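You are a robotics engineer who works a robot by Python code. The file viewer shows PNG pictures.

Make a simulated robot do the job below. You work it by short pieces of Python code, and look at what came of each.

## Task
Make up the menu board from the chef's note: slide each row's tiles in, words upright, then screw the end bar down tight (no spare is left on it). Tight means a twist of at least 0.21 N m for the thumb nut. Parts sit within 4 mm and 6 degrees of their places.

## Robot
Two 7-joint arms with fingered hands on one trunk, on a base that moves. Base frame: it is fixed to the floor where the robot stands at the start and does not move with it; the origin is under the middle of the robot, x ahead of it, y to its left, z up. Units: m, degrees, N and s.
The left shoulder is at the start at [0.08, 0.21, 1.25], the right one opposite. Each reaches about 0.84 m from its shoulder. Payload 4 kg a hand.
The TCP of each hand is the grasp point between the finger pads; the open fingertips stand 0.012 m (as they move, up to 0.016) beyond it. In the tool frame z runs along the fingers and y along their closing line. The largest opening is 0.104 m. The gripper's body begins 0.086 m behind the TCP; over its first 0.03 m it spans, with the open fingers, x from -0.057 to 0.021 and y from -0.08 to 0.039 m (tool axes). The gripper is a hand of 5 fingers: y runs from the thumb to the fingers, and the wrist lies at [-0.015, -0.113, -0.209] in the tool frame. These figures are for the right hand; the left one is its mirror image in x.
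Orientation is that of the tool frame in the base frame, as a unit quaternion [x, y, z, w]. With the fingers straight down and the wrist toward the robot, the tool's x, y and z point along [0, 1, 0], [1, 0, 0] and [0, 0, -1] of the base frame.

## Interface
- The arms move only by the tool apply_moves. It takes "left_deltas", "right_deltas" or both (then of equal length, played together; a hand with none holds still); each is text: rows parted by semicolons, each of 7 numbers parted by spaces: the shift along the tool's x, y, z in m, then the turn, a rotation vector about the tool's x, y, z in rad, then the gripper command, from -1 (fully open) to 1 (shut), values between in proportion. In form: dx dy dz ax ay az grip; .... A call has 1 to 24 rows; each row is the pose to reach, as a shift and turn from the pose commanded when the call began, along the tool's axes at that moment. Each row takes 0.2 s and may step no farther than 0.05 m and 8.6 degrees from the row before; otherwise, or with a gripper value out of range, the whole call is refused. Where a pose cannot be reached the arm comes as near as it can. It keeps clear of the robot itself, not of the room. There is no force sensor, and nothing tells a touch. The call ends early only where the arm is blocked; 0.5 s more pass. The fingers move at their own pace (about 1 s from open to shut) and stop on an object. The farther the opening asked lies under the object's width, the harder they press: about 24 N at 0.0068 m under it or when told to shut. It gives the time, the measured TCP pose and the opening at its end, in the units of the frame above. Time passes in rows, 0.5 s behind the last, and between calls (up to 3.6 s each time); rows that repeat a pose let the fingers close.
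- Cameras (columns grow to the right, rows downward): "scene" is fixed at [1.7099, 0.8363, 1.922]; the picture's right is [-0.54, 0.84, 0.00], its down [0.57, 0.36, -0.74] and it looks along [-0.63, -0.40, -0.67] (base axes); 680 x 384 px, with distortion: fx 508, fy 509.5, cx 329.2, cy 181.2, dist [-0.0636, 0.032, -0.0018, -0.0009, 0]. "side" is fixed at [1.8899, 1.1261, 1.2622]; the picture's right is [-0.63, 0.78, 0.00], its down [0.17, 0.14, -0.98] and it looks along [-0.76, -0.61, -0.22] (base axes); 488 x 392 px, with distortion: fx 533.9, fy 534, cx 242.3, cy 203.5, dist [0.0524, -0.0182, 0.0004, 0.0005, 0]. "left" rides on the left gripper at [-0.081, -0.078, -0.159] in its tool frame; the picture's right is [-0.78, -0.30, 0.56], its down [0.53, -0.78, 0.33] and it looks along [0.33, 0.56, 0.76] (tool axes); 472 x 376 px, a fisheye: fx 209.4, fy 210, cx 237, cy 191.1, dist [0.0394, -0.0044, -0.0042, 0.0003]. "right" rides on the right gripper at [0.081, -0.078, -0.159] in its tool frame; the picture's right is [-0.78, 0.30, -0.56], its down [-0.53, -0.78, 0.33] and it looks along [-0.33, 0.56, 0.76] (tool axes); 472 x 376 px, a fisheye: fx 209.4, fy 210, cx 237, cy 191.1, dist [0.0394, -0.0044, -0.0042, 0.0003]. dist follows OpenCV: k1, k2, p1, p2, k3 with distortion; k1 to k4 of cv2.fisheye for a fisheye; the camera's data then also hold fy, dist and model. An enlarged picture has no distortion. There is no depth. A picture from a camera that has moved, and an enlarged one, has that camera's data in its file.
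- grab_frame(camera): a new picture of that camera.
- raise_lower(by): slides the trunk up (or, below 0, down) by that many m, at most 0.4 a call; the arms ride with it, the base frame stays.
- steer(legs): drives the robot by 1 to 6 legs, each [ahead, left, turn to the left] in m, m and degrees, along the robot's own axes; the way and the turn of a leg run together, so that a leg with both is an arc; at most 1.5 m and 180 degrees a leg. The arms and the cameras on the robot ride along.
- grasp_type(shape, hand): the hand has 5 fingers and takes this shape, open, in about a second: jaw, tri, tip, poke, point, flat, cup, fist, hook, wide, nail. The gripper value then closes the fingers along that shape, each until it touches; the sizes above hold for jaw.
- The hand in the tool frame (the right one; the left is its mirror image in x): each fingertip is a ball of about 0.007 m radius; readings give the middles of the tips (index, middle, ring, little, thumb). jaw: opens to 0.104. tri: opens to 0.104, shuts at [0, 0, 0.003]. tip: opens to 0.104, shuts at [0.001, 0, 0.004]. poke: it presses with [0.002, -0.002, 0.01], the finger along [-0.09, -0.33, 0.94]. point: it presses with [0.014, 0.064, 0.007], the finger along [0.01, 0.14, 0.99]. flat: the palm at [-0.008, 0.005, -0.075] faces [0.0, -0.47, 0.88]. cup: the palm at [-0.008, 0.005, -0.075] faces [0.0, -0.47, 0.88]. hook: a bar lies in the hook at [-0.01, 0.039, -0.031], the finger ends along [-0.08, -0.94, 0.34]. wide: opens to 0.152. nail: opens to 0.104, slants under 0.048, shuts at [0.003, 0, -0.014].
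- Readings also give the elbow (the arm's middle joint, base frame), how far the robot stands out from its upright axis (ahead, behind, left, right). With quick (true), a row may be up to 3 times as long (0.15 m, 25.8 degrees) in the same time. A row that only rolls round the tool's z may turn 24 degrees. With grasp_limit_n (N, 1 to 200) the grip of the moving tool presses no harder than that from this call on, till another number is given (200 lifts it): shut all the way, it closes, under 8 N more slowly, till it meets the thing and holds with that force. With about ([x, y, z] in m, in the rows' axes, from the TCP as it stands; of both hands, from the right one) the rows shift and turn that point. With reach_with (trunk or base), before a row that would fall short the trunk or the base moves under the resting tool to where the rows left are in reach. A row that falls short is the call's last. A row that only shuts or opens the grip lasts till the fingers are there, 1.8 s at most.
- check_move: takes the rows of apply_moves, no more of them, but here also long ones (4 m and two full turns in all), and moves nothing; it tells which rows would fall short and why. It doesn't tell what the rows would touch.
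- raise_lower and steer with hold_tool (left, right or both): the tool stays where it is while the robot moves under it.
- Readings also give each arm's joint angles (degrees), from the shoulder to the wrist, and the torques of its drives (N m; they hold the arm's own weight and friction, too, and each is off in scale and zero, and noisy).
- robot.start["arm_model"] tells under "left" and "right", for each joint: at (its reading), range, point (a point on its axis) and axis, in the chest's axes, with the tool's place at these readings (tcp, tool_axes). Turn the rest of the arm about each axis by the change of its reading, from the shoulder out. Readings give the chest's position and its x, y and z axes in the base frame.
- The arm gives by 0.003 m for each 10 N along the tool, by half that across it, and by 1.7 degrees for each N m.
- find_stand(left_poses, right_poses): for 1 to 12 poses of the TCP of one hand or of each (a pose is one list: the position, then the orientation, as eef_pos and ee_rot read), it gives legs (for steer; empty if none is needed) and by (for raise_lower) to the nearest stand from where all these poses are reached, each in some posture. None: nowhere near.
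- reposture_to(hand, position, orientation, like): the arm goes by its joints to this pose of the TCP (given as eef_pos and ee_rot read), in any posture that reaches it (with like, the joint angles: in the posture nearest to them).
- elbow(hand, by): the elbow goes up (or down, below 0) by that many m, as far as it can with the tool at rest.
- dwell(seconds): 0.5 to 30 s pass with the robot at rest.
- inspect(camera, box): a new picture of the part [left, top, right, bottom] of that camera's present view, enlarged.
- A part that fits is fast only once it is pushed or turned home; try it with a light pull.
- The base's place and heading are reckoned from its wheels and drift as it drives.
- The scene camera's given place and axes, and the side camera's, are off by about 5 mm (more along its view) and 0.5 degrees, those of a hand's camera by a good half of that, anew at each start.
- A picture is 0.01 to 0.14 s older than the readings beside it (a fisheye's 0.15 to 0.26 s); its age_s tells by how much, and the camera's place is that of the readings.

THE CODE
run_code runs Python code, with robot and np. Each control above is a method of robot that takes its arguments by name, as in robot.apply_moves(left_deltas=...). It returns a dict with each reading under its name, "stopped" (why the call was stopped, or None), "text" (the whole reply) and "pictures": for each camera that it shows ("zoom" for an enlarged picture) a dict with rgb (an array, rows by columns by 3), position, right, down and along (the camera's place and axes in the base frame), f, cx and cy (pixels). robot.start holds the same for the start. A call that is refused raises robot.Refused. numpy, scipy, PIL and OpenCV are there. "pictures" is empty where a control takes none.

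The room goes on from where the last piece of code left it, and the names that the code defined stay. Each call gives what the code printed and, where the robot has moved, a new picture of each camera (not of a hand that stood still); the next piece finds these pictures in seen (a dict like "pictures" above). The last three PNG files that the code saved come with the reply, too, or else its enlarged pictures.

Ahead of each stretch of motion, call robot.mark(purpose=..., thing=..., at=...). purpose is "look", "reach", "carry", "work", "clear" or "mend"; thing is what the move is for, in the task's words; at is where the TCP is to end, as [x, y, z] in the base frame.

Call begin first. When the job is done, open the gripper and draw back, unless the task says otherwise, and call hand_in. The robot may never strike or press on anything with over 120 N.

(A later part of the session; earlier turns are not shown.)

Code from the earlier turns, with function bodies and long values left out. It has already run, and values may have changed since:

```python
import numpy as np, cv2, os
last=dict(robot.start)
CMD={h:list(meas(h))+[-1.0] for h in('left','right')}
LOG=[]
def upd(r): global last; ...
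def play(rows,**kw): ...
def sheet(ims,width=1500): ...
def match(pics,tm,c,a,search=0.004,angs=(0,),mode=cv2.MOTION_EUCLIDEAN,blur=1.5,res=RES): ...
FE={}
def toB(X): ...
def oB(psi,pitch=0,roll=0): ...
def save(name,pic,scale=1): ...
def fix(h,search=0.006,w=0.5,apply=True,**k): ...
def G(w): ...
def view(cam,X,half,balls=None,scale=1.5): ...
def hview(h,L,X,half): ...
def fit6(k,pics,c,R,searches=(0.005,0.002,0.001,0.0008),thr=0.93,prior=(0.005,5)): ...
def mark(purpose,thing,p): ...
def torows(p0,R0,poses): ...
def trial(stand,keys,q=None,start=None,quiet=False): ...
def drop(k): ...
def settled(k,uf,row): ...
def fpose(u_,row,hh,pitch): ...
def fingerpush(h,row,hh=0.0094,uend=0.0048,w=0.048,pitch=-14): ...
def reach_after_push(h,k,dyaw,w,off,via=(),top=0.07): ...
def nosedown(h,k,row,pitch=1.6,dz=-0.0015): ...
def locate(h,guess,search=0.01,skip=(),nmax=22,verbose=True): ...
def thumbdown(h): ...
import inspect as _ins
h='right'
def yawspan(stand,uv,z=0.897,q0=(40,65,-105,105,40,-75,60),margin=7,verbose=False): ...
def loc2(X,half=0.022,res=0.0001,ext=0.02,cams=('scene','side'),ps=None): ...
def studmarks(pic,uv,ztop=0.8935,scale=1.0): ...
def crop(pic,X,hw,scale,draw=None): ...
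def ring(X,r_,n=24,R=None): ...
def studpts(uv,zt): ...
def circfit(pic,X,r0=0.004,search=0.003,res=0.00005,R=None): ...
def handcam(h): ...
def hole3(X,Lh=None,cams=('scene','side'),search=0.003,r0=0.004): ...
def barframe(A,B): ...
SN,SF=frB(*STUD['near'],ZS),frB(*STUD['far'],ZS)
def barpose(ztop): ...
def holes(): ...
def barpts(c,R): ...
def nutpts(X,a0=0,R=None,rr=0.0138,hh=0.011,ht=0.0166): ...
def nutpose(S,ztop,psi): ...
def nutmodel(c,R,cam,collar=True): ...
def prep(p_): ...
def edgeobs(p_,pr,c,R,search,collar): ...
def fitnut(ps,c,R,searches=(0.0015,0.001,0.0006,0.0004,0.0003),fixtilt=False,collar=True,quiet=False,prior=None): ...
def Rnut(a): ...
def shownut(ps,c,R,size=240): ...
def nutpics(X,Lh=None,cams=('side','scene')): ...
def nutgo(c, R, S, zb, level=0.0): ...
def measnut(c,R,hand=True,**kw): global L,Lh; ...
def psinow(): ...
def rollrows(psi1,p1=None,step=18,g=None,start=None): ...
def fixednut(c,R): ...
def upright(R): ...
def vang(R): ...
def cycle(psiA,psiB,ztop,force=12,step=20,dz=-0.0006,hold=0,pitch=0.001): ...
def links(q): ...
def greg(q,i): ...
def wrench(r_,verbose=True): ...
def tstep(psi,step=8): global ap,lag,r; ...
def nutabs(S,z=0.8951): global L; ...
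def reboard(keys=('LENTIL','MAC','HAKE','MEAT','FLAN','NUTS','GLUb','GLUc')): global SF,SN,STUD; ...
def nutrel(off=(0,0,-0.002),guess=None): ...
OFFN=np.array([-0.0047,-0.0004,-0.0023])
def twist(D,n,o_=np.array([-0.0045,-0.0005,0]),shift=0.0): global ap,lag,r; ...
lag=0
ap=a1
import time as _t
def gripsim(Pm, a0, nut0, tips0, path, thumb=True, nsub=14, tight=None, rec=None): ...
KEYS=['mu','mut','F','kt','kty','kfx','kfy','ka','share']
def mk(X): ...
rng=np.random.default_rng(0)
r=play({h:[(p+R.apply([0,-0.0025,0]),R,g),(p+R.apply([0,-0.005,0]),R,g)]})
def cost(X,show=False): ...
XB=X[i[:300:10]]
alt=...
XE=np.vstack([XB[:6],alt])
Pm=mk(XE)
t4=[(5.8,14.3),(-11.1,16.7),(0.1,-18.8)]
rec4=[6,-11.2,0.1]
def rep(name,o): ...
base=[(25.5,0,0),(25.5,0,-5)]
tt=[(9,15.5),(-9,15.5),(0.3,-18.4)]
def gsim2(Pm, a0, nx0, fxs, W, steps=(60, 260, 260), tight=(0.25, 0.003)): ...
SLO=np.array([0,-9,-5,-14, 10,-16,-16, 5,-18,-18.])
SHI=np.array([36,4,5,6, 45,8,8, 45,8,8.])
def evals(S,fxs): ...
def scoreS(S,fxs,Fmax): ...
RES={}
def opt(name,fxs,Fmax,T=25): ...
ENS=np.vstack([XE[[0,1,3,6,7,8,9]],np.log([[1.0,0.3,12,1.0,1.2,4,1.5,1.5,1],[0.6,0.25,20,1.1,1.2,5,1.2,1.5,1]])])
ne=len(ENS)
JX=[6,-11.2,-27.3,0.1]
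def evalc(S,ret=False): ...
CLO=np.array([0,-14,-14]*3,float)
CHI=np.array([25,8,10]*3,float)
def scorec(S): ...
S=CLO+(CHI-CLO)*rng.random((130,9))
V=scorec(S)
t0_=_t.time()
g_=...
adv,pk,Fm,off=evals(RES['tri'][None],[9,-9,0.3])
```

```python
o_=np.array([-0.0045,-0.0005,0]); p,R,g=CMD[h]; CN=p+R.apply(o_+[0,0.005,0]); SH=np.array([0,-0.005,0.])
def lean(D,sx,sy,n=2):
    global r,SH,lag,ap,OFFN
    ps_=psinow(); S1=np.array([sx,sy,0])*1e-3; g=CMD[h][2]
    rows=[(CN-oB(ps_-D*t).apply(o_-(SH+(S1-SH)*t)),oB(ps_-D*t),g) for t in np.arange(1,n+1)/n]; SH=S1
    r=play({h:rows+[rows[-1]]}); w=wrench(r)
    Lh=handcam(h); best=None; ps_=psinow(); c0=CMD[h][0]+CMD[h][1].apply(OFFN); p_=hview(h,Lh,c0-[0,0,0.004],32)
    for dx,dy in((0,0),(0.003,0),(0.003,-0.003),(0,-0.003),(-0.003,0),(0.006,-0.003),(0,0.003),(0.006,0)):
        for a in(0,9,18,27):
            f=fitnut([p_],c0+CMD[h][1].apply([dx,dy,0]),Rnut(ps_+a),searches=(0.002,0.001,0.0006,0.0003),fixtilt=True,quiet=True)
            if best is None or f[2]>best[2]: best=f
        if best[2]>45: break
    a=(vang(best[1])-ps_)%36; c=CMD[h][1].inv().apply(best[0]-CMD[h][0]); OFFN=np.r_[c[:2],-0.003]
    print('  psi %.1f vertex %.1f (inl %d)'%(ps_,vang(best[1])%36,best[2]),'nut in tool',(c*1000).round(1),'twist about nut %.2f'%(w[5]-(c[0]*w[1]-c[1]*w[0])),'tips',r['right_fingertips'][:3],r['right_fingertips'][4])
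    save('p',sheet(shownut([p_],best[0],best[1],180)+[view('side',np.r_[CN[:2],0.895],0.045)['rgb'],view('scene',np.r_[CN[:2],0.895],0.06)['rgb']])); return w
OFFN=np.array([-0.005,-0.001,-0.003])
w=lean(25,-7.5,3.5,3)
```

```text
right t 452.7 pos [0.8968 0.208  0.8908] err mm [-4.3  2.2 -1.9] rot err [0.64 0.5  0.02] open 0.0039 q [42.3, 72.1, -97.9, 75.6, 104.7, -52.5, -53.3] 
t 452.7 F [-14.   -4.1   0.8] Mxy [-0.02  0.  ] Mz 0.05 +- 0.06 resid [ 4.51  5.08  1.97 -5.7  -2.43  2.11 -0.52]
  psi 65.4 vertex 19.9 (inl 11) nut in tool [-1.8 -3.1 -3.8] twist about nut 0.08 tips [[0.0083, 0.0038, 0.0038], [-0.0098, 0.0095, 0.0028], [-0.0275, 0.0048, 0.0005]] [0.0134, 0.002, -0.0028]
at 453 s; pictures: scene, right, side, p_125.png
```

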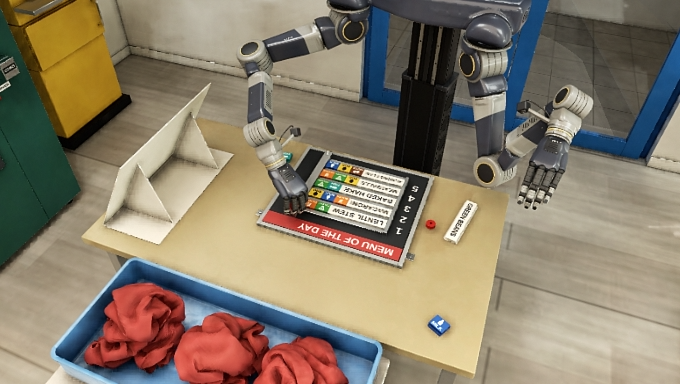

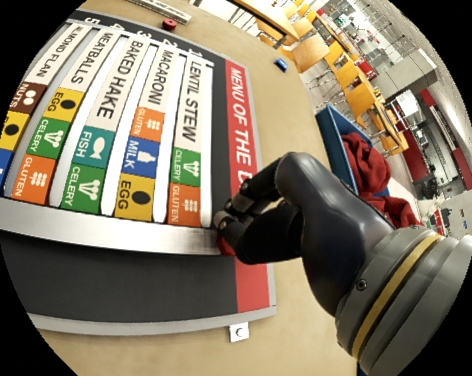

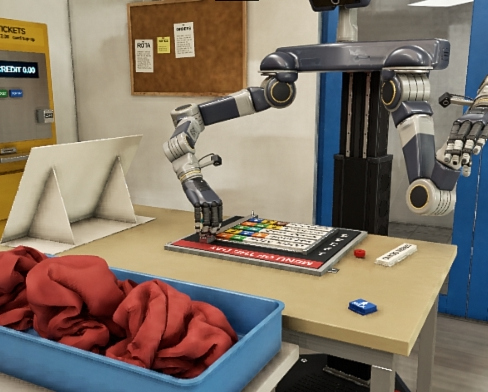

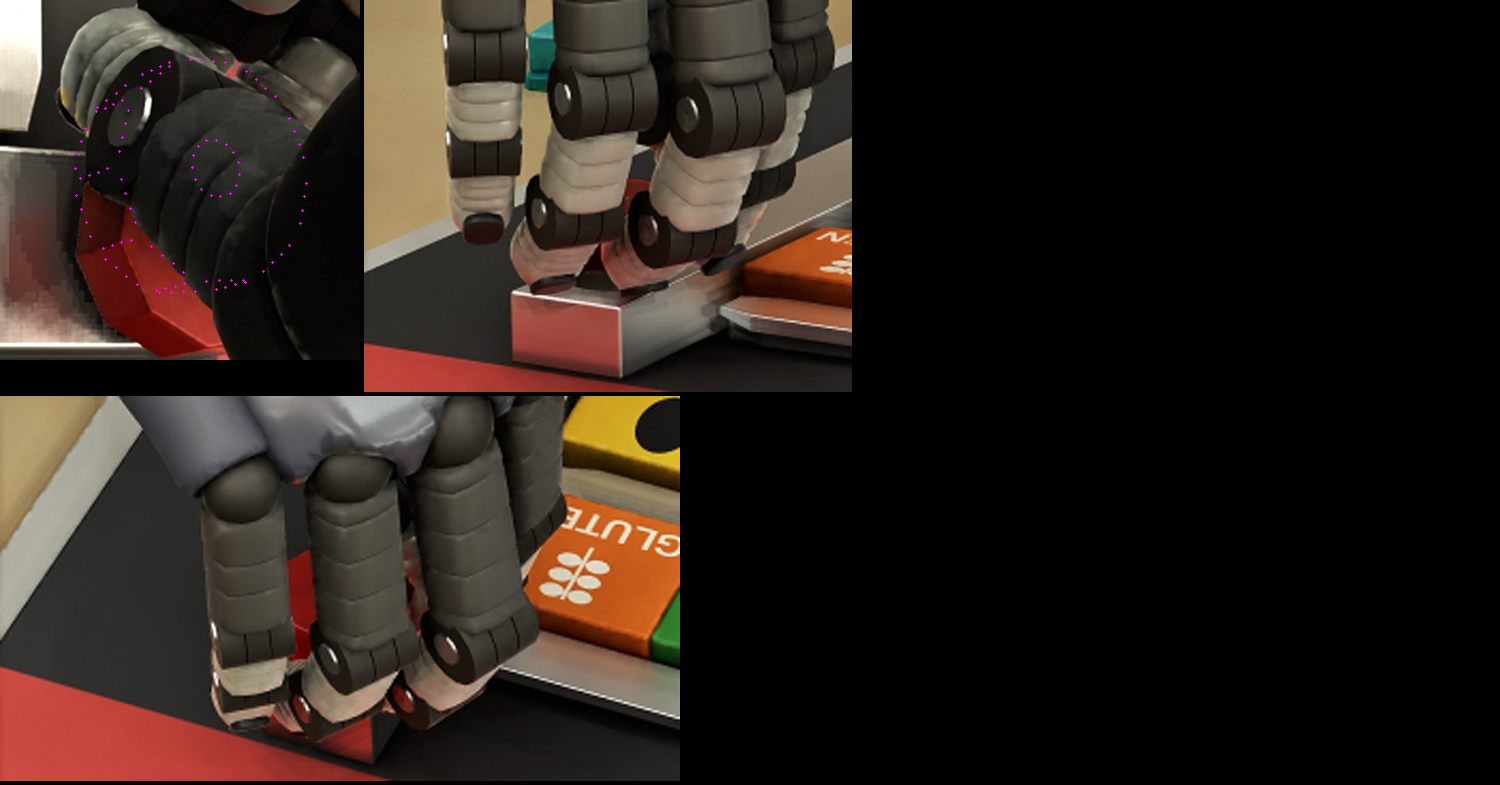

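```python
mark('mend','first thumb nut',np.r_[CN[:2],CMD[h][0][2]])
p,R,g=CMD[h]
r=play({h:[(np.r_[CN[:2],p[2]+0.001],R,G(0.05))]*2}); wrench(r)
reboard(); cn,Rn=nutabs(SF); print(r['right_fingertips'])
```

```text
right t 453.6 pos [0.9007 0.1958 0.891 ] err mm [ 3.5 -6.8 -2.7] rot err [ 0.21 -0.14 -0.67] open 0.0584 q [43.7, 72.3, -97.9, 76.2, 104.1, -52.4, -53.4] 
t 453.6 F [ 0.2  0.3 -0.1] Mxy [-0.01  0.03] Mz -0.06 +- 0.06 resid [-0.4  -0.15  0.06 -0.08  0.13 -0.05 -0.02]
Traceback (most recent call last):
  File "code182", line 4, in <module>
    reboard(); cn,Rn=nutabs(SF); print(r['right_fingertips'])
    ~~~~~~~^^
  File "code167", line 9, in reboard
    with contextlib.redirect_stdout(io.StringIO()): f=fit6(k_,tilepics(k_,c6,R6),c6,R6,searches=(0.003,0.001,0.0008),thr=0.9,prior=(0.006,3))
                                                      ~~~~^^^^^^^^^^^^^^^^^^^^^^^^^^^^^^^^^^^^^^^^^^^^^^^^^^^^^^^^^^^^^^^^^^^^^^^^^^^^^^^^^^^
  File "code28", line 18, in fit6
    n=int(round(srch/RES)); obs=[]; cnt=[]
                ~~~~^~~~
TypeError: unsupported operand type(s) for /: 'float' and 'dict'
at 454 s; pictures: scene, right, side, 1988_zoom.png, 1989_zoom.png
```

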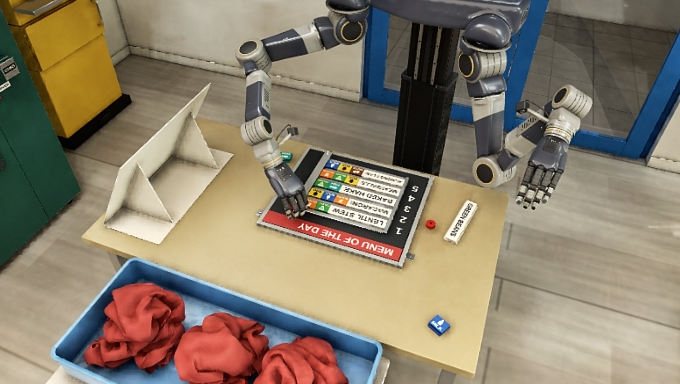

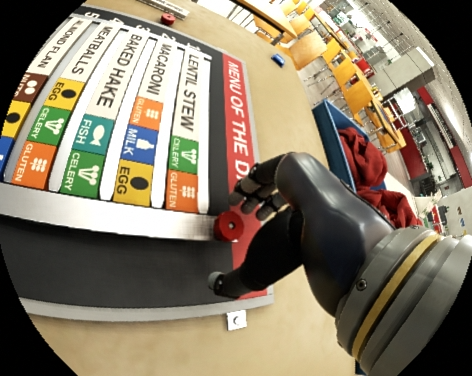

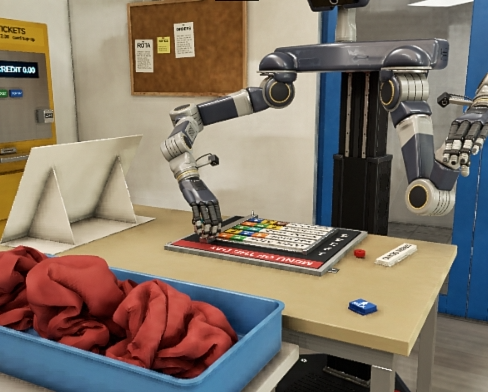

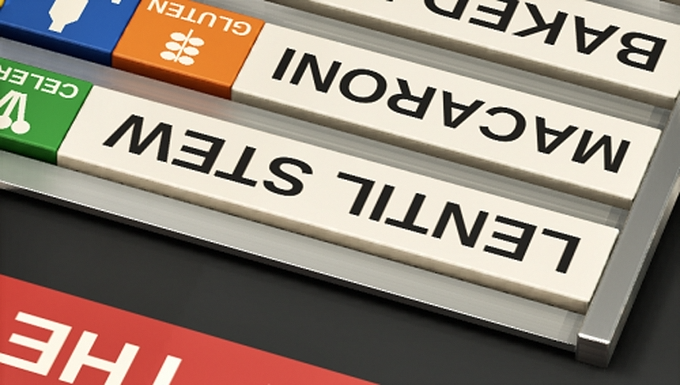

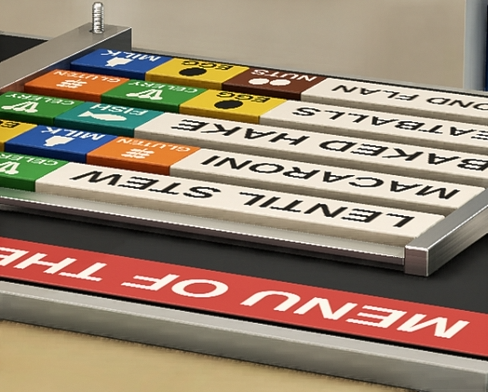

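```python
import dis,builtins
STRAT=RES
used={}
def gl(co):
    s={i.argval for i in dis.get_instructions(co) if i.opname=='LOAD_GLOBAL'}
    for c_ in co.co_consts:
        if hasattr(c_,'co_code'): s|=gl(c_)
    return s
for n_,v_ in list(globals().items()):
    if hasattr(v_,'__code__') and getattr(v_,'__globals__',None) is globals():
        for g_ in gl(v_.__code__):
            if not hasattr(builtins,g_) and g_ in globals() and not callable(globals()[g_]): used.setdefault(g_,[]).append(n_)
for g_,fs in used.items(): print(g_,type(globals()[g_]).__name__,fs[:6])
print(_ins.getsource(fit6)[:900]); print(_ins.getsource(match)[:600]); print(FE['NUTS']['tm'].shape, {k_:v_ for k_,v_ in FE['NUTS'].items() if k_!='tm'})
```

```text
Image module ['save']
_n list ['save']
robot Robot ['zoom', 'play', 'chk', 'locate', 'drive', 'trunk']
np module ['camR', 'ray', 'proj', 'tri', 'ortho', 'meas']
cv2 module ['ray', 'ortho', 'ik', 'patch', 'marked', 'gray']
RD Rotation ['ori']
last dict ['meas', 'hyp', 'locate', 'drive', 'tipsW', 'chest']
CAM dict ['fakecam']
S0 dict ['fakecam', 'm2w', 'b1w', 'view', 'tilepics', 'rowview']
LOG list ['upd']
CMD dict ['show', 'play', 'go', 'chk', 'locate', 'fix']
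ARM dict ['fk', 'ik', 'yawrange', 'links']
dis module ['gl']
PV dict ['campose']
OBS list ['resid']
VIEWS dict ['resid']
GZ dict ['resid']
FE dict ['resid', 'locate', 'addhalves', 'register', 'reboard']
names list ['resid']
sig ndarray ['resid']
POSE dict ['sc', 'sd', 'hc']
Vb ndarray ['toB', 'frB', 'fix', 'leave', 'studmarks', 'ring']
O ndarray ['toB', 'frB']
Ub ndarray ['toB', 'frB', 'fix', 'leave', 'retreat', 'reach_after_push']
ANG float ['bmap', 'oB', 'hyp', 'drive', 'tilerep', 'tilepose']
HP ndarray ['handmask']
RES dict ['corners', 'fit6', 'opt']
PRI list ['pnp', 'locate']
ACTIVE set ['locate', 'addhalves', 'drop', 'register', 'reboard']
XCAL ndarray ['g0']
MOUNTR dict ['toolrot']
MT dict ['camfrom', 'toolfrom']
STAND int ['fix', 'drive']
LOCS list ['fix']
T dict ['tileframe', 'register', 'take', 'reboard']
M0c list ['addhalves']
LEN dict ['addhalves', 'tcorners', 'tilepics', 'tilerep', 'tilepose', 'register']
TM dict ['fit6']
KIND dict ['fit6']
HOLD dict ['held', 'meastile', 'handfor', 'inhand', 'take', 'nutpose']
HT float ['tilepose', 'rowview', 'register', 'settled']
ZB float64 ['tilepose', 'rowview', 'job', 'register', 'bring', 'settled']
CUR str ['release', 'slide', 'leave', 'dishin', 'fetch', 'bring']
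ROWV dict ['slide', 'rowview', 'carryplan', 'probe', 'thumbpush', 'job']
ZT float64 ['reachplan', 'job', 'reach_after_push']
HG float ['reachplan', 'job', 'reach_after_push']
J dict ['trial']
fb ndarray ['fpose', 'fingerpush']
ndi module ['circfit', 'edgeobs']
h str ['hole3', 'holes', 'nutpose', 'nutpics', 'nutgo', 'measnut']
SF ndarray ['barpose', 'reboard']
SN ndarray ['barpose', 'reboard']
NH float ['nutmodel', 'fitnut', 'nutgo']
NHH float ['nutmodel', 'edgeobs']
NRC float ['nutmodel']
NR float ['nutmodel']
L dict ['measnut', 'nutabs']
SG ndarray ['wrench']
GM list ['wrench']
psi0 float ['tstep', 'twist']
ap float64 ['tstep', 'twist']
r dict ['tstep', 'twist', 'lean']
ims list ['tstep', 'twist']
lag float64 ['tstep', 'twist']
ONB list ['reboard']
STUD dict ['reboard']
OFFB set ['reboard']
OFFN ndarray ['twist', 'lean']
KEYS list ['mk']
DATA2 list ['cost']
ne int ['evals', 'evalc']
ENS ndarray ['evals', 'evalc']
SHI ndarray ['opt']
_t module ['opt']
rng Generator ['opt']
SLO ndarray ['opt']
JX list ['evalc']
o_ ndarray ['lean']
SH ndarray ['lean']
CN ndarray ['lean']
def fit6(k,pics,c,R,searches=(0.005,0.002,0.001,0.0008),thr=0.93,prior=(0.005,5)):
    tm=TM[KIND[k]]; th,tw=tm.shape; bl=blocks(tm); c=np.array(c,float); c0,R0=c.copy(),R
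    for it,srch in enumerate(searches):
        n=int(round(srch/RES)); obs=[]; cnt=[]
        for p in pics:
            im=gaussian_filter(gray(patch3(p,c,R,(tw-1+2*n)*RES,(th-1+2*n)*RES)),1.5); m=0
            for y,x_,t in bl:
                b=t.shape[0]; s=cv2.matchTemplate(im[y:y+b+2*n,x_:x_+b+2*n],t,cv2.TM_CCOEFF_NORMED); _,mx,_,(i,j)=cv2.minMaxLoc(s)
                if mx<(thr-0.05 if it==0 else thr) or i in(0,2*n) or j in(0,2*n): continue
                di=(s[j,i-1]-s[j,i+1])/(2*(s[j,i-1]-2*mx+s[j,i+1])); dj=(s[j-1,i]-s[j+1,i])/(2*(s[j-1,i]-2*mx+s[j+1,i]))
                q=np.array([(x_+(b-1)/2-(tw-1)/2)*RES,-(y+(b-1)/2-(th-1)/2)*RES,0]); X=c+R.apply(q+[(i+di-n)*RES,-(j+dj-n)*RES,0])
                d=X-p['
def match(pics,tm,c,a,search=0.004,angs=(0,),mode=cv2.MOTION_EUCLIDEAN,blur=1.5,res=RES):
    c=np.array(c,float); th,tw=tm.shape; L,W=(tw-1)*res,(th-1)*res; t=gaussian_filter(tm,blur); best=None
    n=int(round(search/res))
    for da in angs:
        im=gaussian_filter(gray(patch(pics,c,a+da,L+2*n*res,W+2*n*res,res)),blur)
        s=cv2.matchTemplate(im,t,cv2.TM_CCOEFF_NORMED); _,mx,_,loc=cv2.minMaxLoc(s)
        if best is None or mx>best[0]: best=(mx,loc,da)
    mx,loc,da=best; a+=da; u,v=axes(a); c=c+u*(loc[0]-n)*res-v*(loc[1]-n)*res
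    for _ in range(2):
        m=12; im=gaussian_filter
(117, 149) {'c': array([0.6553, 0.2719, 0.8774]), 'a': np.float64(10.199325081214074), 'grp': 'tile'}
at 454 s; pictures: none, as the robot has not moved
```

```python
RES=match.__defaults__[-1]
import inspect as _i
reboard(); cn,Rn=nutabs(SF); print(toB(SF),toB(SN), toB(CMD[h][0]), psinow())
```

```text
n 8 turn 0.036 resid mm [0.14 0.06 0.13 0.07 0.23 0.1  0.13 0.14]
[0.016  0.1336] [ 0.0156 -0.1318]
right n 20 rms 0.21 worst EGGa 0.45 sd mm [0.28 0.16 0.31]
 TCP(B) [0.0184 0.1354 0.8922] minus cmd (u,v,z mm) [ 2.8  1.6 -1.5] rot [-0.06  0.23 -0.2 ]
 nut top [0.0157 0.1341 0.8951] axis lean (u,v deg) [0. 0.] vertex at 27.3 bottom [0.0157 0.1341 0.8794] inl 105/145
[0.016  0.1336 0.8935] [ 0.0156 -0.1318  0.8935] [0.0156 0.1339 0.8937] 65.4
at 454 s; pictures: p_126.png
```

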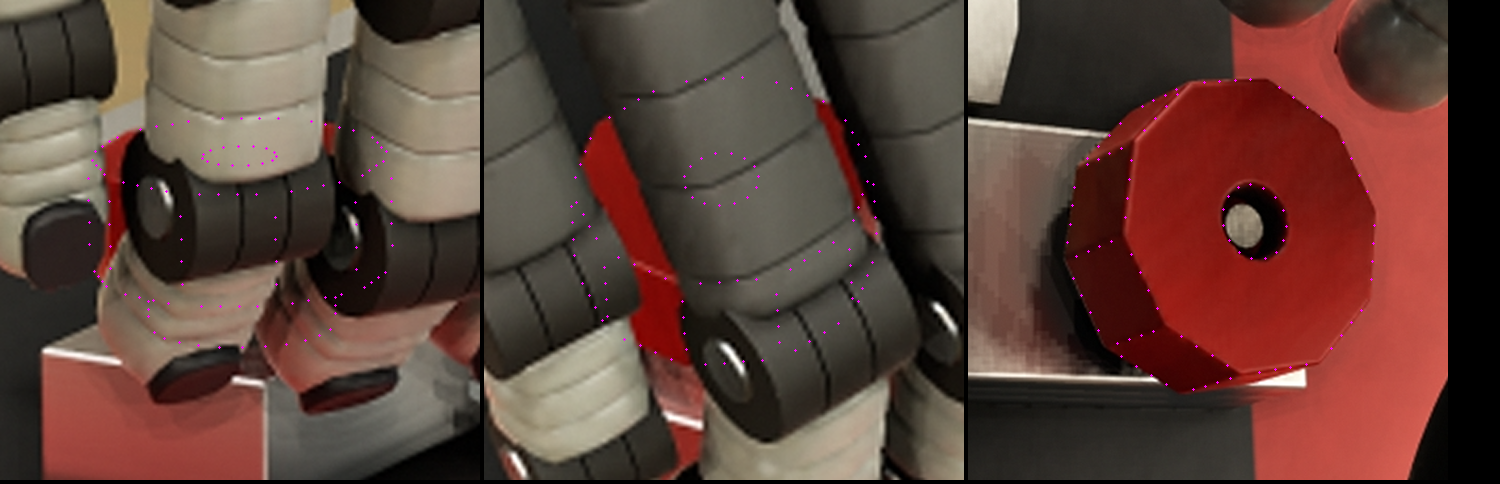

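```python
print(KEYS); print(ENS.round(2)); 
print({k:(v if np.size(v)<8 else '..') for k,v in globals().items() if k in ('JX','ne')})
s=STRAT['tri']
fx_tri=[0.0,0,0]
print([ (l['right_shape'],l['right_fingertips']) for l in LOG if l.get('right_shape')=='tri' and 0.02<l['right_opening']<0.045][:3])
```

```text
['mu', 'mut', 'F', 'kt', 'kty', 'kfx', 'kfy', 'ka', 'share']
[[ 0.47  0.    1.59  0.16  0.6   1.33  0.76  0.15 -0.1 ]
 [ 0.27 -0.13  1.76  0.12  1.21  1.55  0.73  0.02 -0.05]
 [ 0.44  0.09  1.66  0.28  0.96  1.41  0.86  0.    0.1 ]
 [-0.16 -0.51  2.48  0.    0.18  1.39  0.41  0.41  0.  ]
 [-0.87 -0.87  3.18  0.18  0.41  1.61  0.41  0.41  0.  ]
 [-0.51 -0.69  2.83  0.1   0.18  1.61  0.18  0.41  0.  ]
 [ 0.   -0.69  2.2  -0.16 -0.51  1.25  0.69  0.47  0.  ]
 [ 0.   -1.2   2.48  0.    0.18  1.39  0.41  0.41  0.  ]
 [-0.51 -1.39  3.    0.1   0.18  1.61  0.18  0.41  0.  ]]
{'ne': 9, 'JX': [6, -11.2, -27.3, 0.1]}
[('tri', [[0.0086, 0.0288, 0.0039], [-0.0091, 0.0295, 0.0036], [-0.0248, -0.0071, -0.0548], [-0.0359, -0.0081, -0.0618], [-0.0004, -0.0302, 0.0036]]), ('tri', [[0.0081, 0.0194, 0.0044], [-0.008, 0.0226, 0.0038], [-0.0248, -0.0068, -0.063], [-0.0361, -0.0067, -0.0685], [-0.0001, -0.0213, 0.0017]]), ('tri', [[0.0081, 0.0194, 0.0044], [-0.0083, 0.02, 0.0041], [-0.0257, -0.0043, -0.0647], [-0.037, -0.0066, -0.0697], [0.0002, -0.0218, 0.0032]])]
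at 454 s; pictures: none, as the robot has not moved
```

```python
TX=[8.3,-8.3,0.1]
def show_(S_):
    adv,pk,Fm,off=evals(np.array([S_],float),TX); print(np.round(S_,1),'\n  adv',adv[0].round(),'pk',pk[0].round(2),'F',Fm[0].round(),'off',off[0].round())
show_(s)
for t in (0.01,0.25,0.5,0.75):
    s2=s.copy(); s2[7]*=t; s2[8:10]=s[5:7]+(s[8:10]-s[5:7])*t; show_(s2)
for da in (-6,6):
    s2=s.copy(); s2[0]+=da; show_(s2)
for dx in (-1.5,1.5):
    s2=s.copy(); s2[1]+=dx; show_(s2)
s2=s.copy(); s2[[2,3,5,6,8,9]]*=0.7; show_(s2)
```

```text
[  6.2   3.9  -3.2  -7.6  45.   -3.9 -10.1  35.4  -8.6  -5. ] 
  adv [23. 12. 20. 28. 23. 26. 27. 29. 23.] pk [0.36 0.31 0.34 0.37 0.35 0.36 0.37 0.37 0.36] F [17. 18. 16. 16. 17. 18. 17. 17. 18.] off [42. 39. 42. 57. 59. 58. 59. 56. 60.]
[  6.2   3.9  -3.2  -7.6  45.   -3.9 -10.1   0.4  -3.9 -10.1] 
  adv [ 1.  0.  2.  9.  7.  8.  8. 10.  6.] pk [0.26 0.25 0.27 0.29 0.28 0.28 0.29 0.29 0.27] F [16. 15. 15. 15. 15. 15. 15. 15. 15.] off [32. 31. 31. 42. 42. 43. 43. 42. 43.]
[  6.2   3.9  -3.2  -7.6  45.   -3.9 -10.1   8.9  -5.1  -8.8] 
  adv [ 6.  4.  7. 14. 11. 12. 12. 14. 10.] pk [0.28 0.27 0.28 0.3  0.29 0.3  0.3  0.3  0.29] F [16. 15. 14. 15. 15. 15. 15. 15. 15.] off [32. 31. 31. 42. 44. 44. 44. 42. 45.]
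[  6.2   3.9  -3.2  -7.6  45.   -3.9 -10.1  17.7  -6.3  -7.5] 
  adv [11. 10. 12. 18. 16. 17. 17. 19. 14.] pk [0.3  0.3  0.31 0.32 0.32 0.32 0.32 0.33 0.31] F [16. 15. 14. 15. 15. 15. 15. 15. 16.] off [33. 33. 32. 47. 49. 49. 49. 47. 50.]
[  6.2   3.9  -3.2  -7.6  45.   -3.9 -10.1  26.6  -7.5  -6.3] 
  adv [17. 15. 18. 23. 20. 21. 22. 24. 19.] pk [0.33 0.31 0.33 0.35 0.34 0.34 0.34 0.35 0.33] F [16. 15. 14. 15. 16. 16. 16. 16. 17.] off [38. 37. 37. 52. 54. 54. 54. 52. 55.]
[  0.2   3.9  -3.2  -7.6  45.   -3.9 -10.1  35.4  -8.6  -5. ] 
  adv [20. 18. 17. 25. 20. 21. 24. 25. 18.] pk [0.35 0.34 0.33 0.36 0.34 0.35 0.36 0.36 0.34] F [17. 16. 15. 17. 16. 18. 17. 17. 19.] off [42. 42. 42. 58. 59. 60. 61. 58. 62.]
[ 12.2   3.9  -3.2  -7.6  45.   -3.9 -10.1  35.4  -8.6  -5. ] 
  adv [14. 11. 14. 24. 12. 16. 22. 29. 17.] pk [0.32 0.31 0.31 0.35 0.31 0.32 0.35 0.37 0.33] F [18. 17. 16. 16. 16. 17. 18. 18. 17.] off [40. 40. 40. 56. 55. 57. 58. 57. 60.]
[  6.2   2.4  -3.2  -7.6  45.   -3.9 -10.1  35.4  -8.6  -5. ] 
  adv [ 5.  1.  4. 24. 14. 19. 24. 19. 15.] pk [0.27 0.26 0.27 0.36 0.32 0.34 0.36 0.34 0.32] F [22. 21. 19. 16. 17. 18. 17. 20. 19.] off [35. 35. 36. 56. 60. 59. 58. 49. 61.]
[  6.2   5.4  -3.2  -7.6  45.   -3.9 -10.1  35.4  -8.6  -5. ] 
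  adv [19. 10. 17. 25.  6. 17. 23. 29. 15.] pk [0.33 0.3  0.32 0.35 0.29 0.33 0.35 0.37 0.32] F [16. 15. 15. 16. 17. 17. 18. 18. 18.] off [45. 44. 45. 57. 66. 59. 59. 59. 64.]
[ 6.2  3.9 -2.2 -5.3 45.  -2.7 -7.1 35.4 -6.1 -3.5] 
  adv [14.  2.  7. 26. 22. 23. 25. 27. 21.] pk [0.31 0.27 0.3  0.36 0.34 0.36 0.36 0.37 0.34] F [14. 12. 11. 14. 14. 15. 15. 14. 15.] off [42. 42. 42. 57. 59. 59. 60. 57. 62.]
at 454 s; pictures: none, as the robot has not moved
```

```python
fix(h,w=1.0)
CN=np.r_[0.5*(cn[:2]+SF[:2]),0.8951-0.0025]; o_=np.array([0.0039,0,0]); SH=np.zeros(3)
psi0=129.0-0.0
pa=CN-oB(psi0).apply(o_)
mark('work','thumb nut',pa)
upd(robot.grasp_type(shape='tri',hand='right')); CMD[h][2]=-1.0
p,R,g=CMD[h]; ps_=psinow()
n=8; rows=[(p+(pa-p)*t,oB(ps_+(psi0-ps_)*t),g+(G(0.044)-g)*t) for t in np.arange(1,n+1)/n]
r=play({h:rows})
a,im=nutrel((0.0039,0,0.0)); Lx=fix(h,apply=False); save('p',sheet([im])); wrench(r); print(r['right_joint angles'],r['right joints allow a turn about the tool\'s z of'])
```

```text
right n 20 rms 0.21 worst EGGa 0.45 sd mm [0.28 0.16 0.31]
 TCP(B) [0.0184 0.1354 0.8922] minus cmd (u,v,z mm) [ 2.8  1.6 -1.5] rot [-0.06  0.23 -0.2 ]
right t 457.8 pos [0.9002 0.2011 0.8919] err mm [ 0.5 -4.3 -0.7] rot err [ 0.36  0.04 -0.15] open 0.0426 q [16.8, 74.8, -91.7, 39.0, 114.5, -94.6, -119.0] 
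  psi 129.0 nut-in-hand angle 5.6 (inl 80) pos in tool [ 5.2 -3.1 -1.6] tips [[0.0089, 0.0287, 0.0049], [-0.0092, 0.0284, 0.0043], [-0.0239, -0.0069, -0.0554]] [0.0, -0.03, 0.0031]
right n 17 rms 0.18 worst MEAT_r 0.29 sd mm [0.38 0.28 0.47]
 TCP(B) [0.0105 0.136  0.8942] minus cmd (u,v,z mm) [-2.9 -0.9  1.6] rot [0.1  0.27 0.19]
t 457.8 F [-0.1  0.   0.2] Mxy [0.03 0.02] Mz -0.01 +- 0.06 resid [-0.15 -0.34  0.19  0.2  -0.1   0.01  0.01]
[16.8, 74.8, -91.7, 39.0, 114.5, -94.6, -119.0] [90.0, -60.0]
at 458 s; pictures: scene, right, side, p_127.png
```

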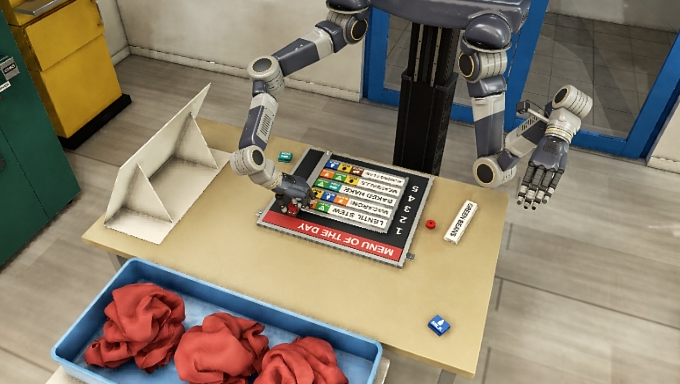

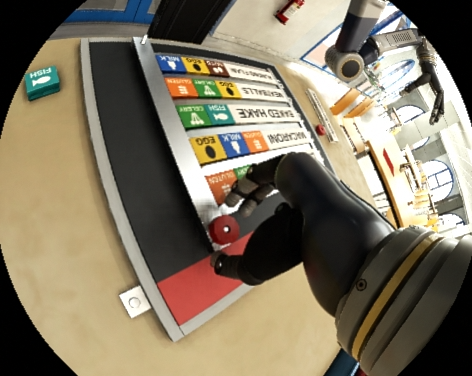

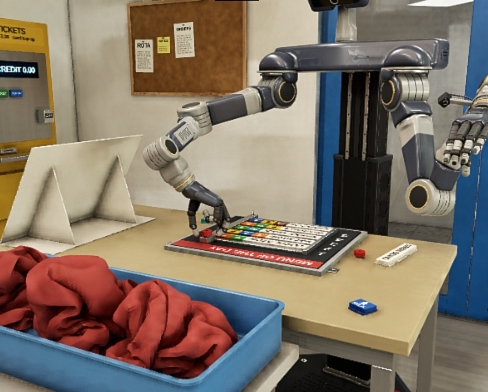

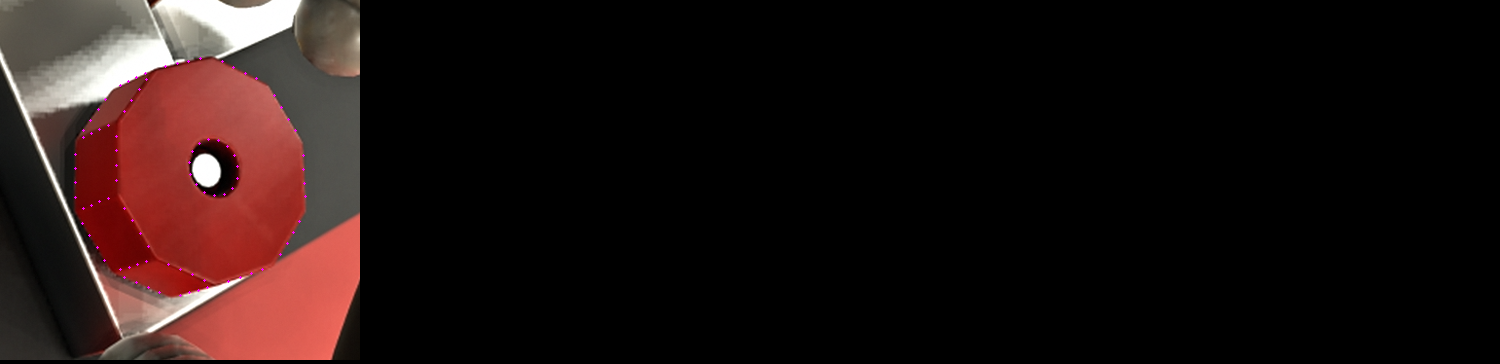

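```python
print(toB([0.9007,0.1958,0.891]),toB(last['right_eef_pos']))
for l in LOG[-14:]:
    print(l['time'],l.get('right_shape'),toB(l['right_eef_pos']),l['right_opening'],l['stopped'],l['robot x, y, heading'],l['chest position'])
```

```text
[0.023  0.1361 0.891 ] [0.0177 0.1366 0.8919]
438.4 tri [0.0197 0.1306 0.8907] 0.0163 None [0.3849, 0.3193, -0.1] [0.384, 0.3198, 1.2454]
440.4 tri [0.0211 0.1351 0.8907] 0.042 None [0.3849, 0.3192, -0.1] [0.3847, 0.3189, 1.2466]
443.1 tri [0.0195 0.1344 0.8911] 0.0179 None [0.3849, 0.3193, -0.1] [0.3844, 0.3209, 1.2442]
444.2 tri [0.0177 0.1359 0.8892] 0.0124 None [0.3849, 0.3193, -0.1] [0.3848, 0.3203, 1.2453]
445.7 tri [0.0202 0.1365 0.8907] 0.0414 None [0.3849, 0.3192, -0.1] [0.385, 0.3205, 1.2453]
446.6 jaw [0.0195 0.135  0.8897] 0.0987 None [0.3849, 0.3193, -0.1] [0.385, 0.3206, 1.2453]
448.3 jaw [0.0222 0.1311 0.8898] 0.0366 None [0.3849, 0.3193, -0.1] [0.3864, 0.3204, 1.2459]
449.6 jaw [0.0223 0.1311 0.8897] 0.0182 None [0.3849, 0.3192, -0.1] [0.3862, 0.3202, 1.2459]
450.5 jaw [0.0218 0.1276 0.8895] 0.0149 None [0.3848, 0.3192, -0.2] [0.3824, 0.319, 1.2458]
451.4 jaw [0.0231 0.1275 0.8902] 0.0126 None [0.3849, 0.3193, -0.1] [0.3821, 0.3207, 1.2464]
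452.7 jaw [0.0103 0.1345 0.8908] 0.0039 None [0.3849, 0.3194, -0.1] [0.3823, 0.3219, 1.2447]
453.6 jaw [0.023  0.1361 0.891 ] 0.0584 None [0.385, 0.3192, -0.2] [0.3853, 0.3219, 1.2431]
454.9 tri [0.0217 0.1352 0.8916] 0.0943 None [0.3849, 0.3193, -0.1] [0.3847, 0.3201, 1.2449]
457.8 tri [0.0177 0.1366 0.8919] 0.0426 None [0.3849, 0.3193, -0.1] [0.3851, 0.3206, 1.2451]
at 458 s; pictures: none, as the robot has not moved
```

```python
fix(h,w=1.0)
CN=np.r_[0.5*(cn[:2]+SF[:2]),0.8951-0.0022]; psi0=129.0
pa=CN-oB(psi0).apply(o_); gc=1.0
r=play({h:[(pa,oB(psi0),G(0.040)),(pa,oB(psi0),G(0.040)),(pa,oB(psi0),gc)]},grasp_limit_n=40)
a,im=nutrel((0.0039,0,-0.002)); wrench(r); save('p',sheet([im]))
```

```text
right n 17 rms 0.18 worst MEAT_r 0.29 sd mm [0.38 0.28 0.47]
 TCP(B) [0.0105 0.136  0.8942] minus cmd (u,v,z mm) [-2.9 -0.9  1.6] rot [0.1  0.27 0.19]
right t 459.6 pos [0.9024 0.2013 0.8901] err mm [ 2.7 -4.1 -2.8] rot err [-0.11 -0.3  -0.25] open 0.0216 q [16.8, 74.8, -91.8, 38.8, 114.1, -94.6, -119.2] 
  psi 129.0 nut-in-hand angle 5.3 (inl 69) pos in tool [ 4.  -0.4 -3.8] tips [[0.0094, 0.0187, 0.0039], [-0.0086, 0.0153, 0.0039], [-0.0251, -0.0064, -0.0557]] [0.0001, -0.0197, 0.0034]
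t 459.6 F [ 0.3 -1.   0.4] Mxy [-0.03 -0.03] Mz -0.00 +- 0.06 resid [ 0.57 -0.41  0.03 -0.49 -0.21  0.05 -0.03]
at 460 s; pictures: scene, right, side, p_128.png
```

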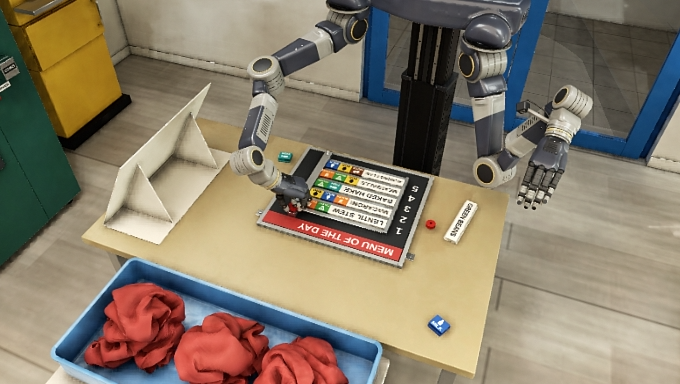

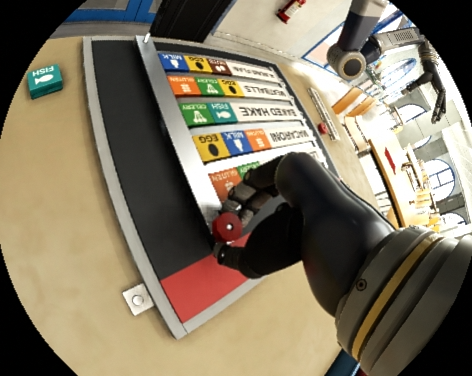

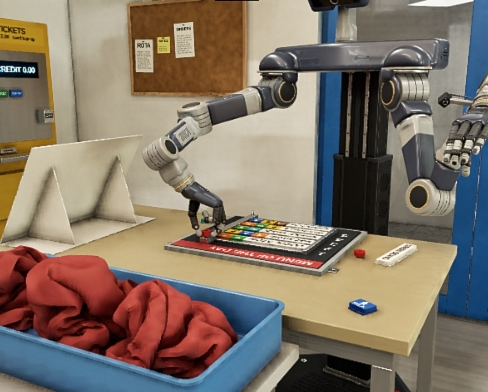

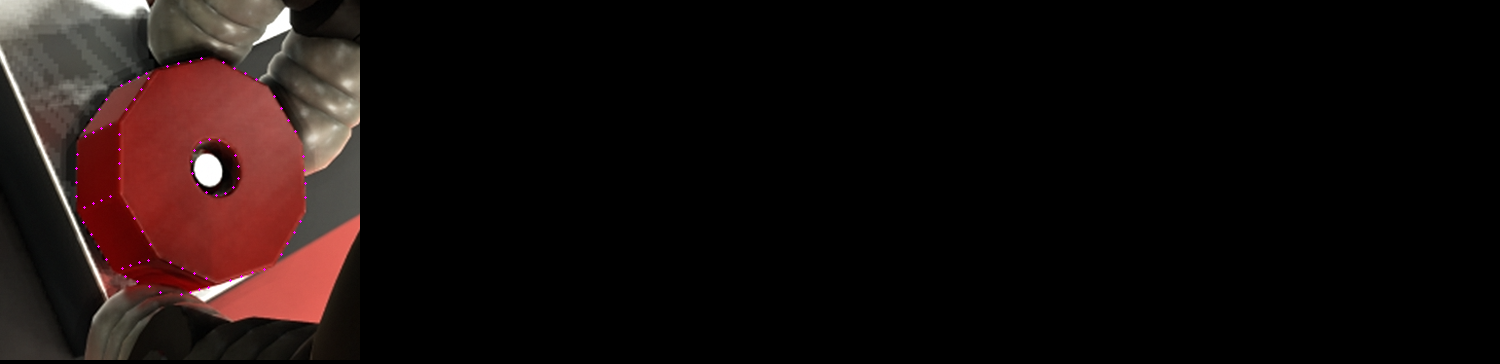

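```python
def firm(psi0,CN,o_,k=0.75,D2=30,dz=0.0008):
    s=STRAT['tri']; W=[(0,s[2],s[3]),(15,None,None),(30,None,None),(45,s[5],s[6]),(45+D2/2,None,None),(45+D2,s[5]+(s[8]-s[5])*D2/35.4,s[6]+(s[9]-s[6])*D2/35.4)]
    kn=[w for w in W if w[1] is not None]; rows=[]
    for w in W:
        sh=np.array([np.interp(w[0],[a[0] for a in kn],[a[j] for a in kn]) for j in(1,2)]+[0])*1e-3*k
        R=oB(psi0-w[0]); rows.append((CN+[0,0,dz*min(1,w[0]/45)]-R.apply(o_-sh),R,1.0))
    return rows
def afterfirm(r,off):
    w=wrench(r); Lh=handcam(h); best=None; ps_=psinow(); c0=CMD[h][0]+CMD[h][1].apply(off); p_=hview(h,Lh,c0-[0,0,0.004],32)
    for dx,dy in((0,0),(0.003,0),(0.003,0.003),(0,0.003),(0.003,-0.003),(0,-0.003),(-0.003,0),(0.006,0.003),(0.006,0)):
        for a in(0,9,18,27):
            f=fitnut([p_],c0+CMD[h][1].apply([dx,dy,0]),Rnut(ps_+a),searches=(0.002,0.001,0.0006,0.0003),fixtilt=True,quiet=True)
            if best is None or f[2]>best[2]: best=f
        if best[2]>50: break
    c=CMD[h][1].inv().apply(best[0]-CMD[h][0])
    print('  psi %.1f vertex %.1f (inl %d)'%(ps_,vang(best[1])%36,best[2]),'nut in tool',(c*1000).round(1),'twist about nut %.2f'%(w[5]-(c[0]*w[1]-c[1]*w[0])),'tips',r['right_fingertips'][:2],r['right_fingertips'][4])
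    save('p',sheet(shownut([p_],best[0],best[1],180)+[view('side',np.r_[CN[:2],0.895],0.045)['rgb'],view('scene',np.r_[CN[:2],0.895],0.06)['rgb']])); return w
rows=firm(psi0,CN,o_)
try: r=play({h:rows})
except robot.Refused as e:
    print('refused',e); r=play({h:rows},quick=True)
afterfirm(r,(0.005,0.001,-0.003))
```

```text
refused row 2 steps farther than a row can; nothing moved
right t 461.3 pos [0.9115 0.1887 0.8895] err mm [ 7.2 -5.6 -4.2] rot err [ 0.19 -0.75 -0.81] open 0.0077 q [45.9, 74.2, -101.5, 80.0, 98.7, -43.9, -39.1] 
t 461.3 F [ 9.8 -9.1 -3.8] Mxy [ 0.02 -0.03] Mz -0.08 +- 0.07 resid [ 0.65 -0.84 -2.65  2.92  0.75 -2.69  0.2 ]
  psi 54.0 vertex 23.7 (inl 63) nut in tool [14.1  1.  -4.2] twist about nut 0.06 tips [[0.0111, 0.0184, 0.0049], [-0.0102, 0.0025, -0.0011]] [-0.0001, -0.0053, -0.0009]
at 461 s; pictures: scene, right, side, p_129.png
```

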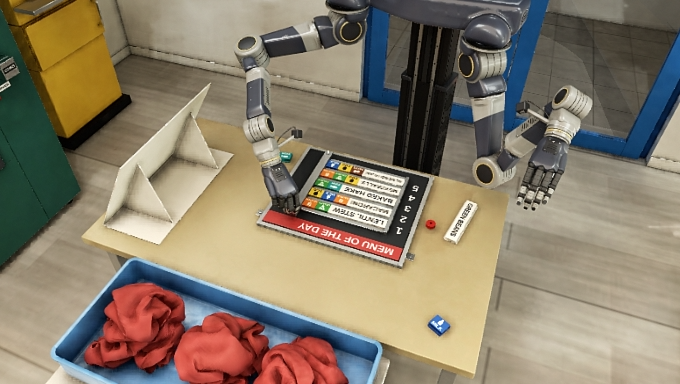

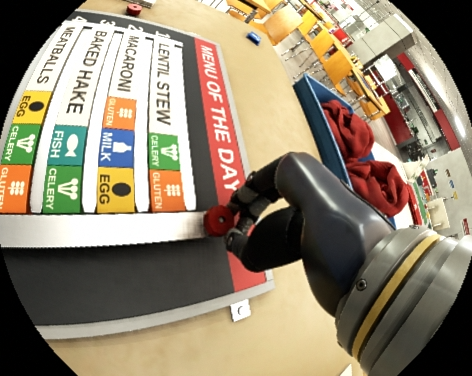

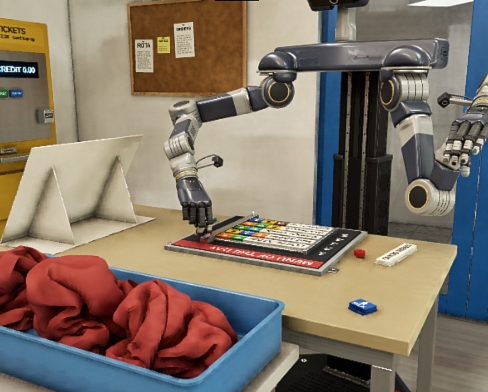

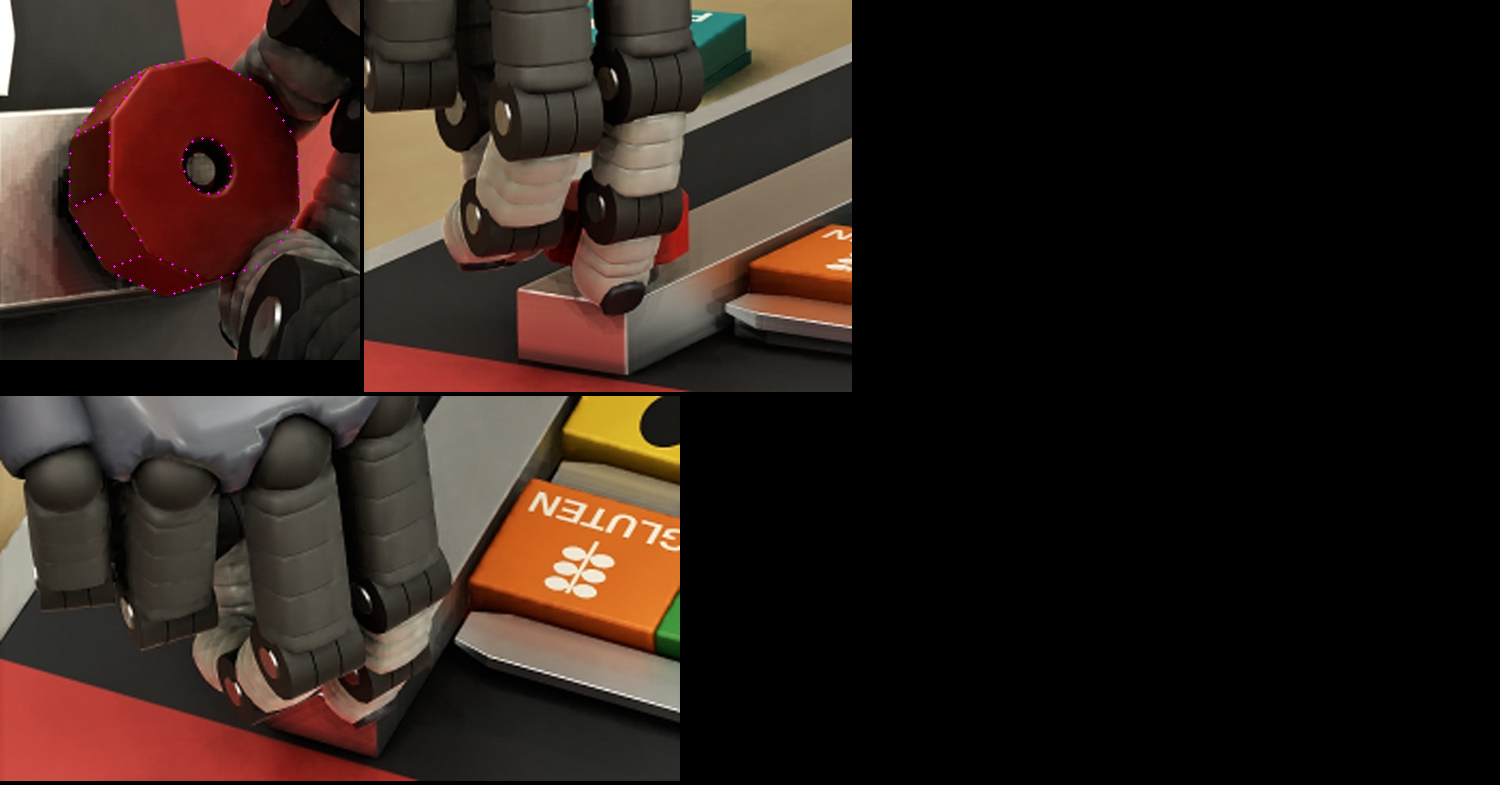

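```python
p,R,g=CMD[h]; ps_=psinow(); psi0=110.0
oT=np.array([0.0,0.0019,0])          # centre of the three tips' circle in the tool frame
ph=np.r_[CN[:2],0.9115]-oB(psi0).apply(oT)
mark('mend','thumb nut',ph)
rows=[(p,R,G(0.046))]
n=7
for i in range(1,n+1):
    t=i/n; tz=min(1,t*2.4); tg=max(0,(t-0.43)/0.57)
    rows.append((np.r_[p[:2]+(ph[:2]-p[:2])*t,p[2]+(ph[2]-p[2])*tz],oB(ps_+(psi0-ps_)*t),G(0.046+(0.005-0.046)*tg)))
r=play({h:rows+[rows[-1]]*2}); print(r['right_fingertips'],r['right_opening'])
reboard(); cn,Rn=nutabs(SF); w0=wrench(r)
```

```text
right t 464.6 pos [0.8991 0.1947 0.9095] err mm [ 0.9 -6.1 -2. ] rot err [-0.03  0.11 -0.42] open 0.0063 q [27.2, 74.8, -90.6, 52.0, 115.3, -85.0, -99.7] 
[[0.0091, 0.0081, 0.0037], [-0.0089, 0.0077, 0.0021], [-0.0249, -0.0068, -0.0552], [-0.0361, -0.0081, -0.0623], [0.0004, -0.0083, 0.0021]] 0.0063
n 8 turn -0.025 resid mm [0.19 0.07 0.09 0.12 0.21 0.09 0.22 0.15]
[0.0158 0.1317] [ 0.0153 -0.1336]
right n 21 rms 0.21 worst EGGa 0.48 sd mm [0.31 0.25 0.37]
 TCP(B) [0.018  0.1339 0.9113] minus cmd (u,v,z mm) [ 0.4 -0.6 -0.2] rot [-0.06  0.01  0.12]
 nut top [0.0156 0.1323 0.895 ] axis lean (u,v deg) [-0. -0.] vertex at 26.1 bottom [0.0156 0.1323 0.8793] inl 163/233
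t 464.6 F [-0.1 -0.1  0.1] Mxy [0.01 0.  ] Mz 0.08 +- 0.06 resid [ 0.1  -0.06  0.06 -0.04 -0.06  0.09  0.06]
at 465 s; pictures: scene, right, side, p_130.png
```

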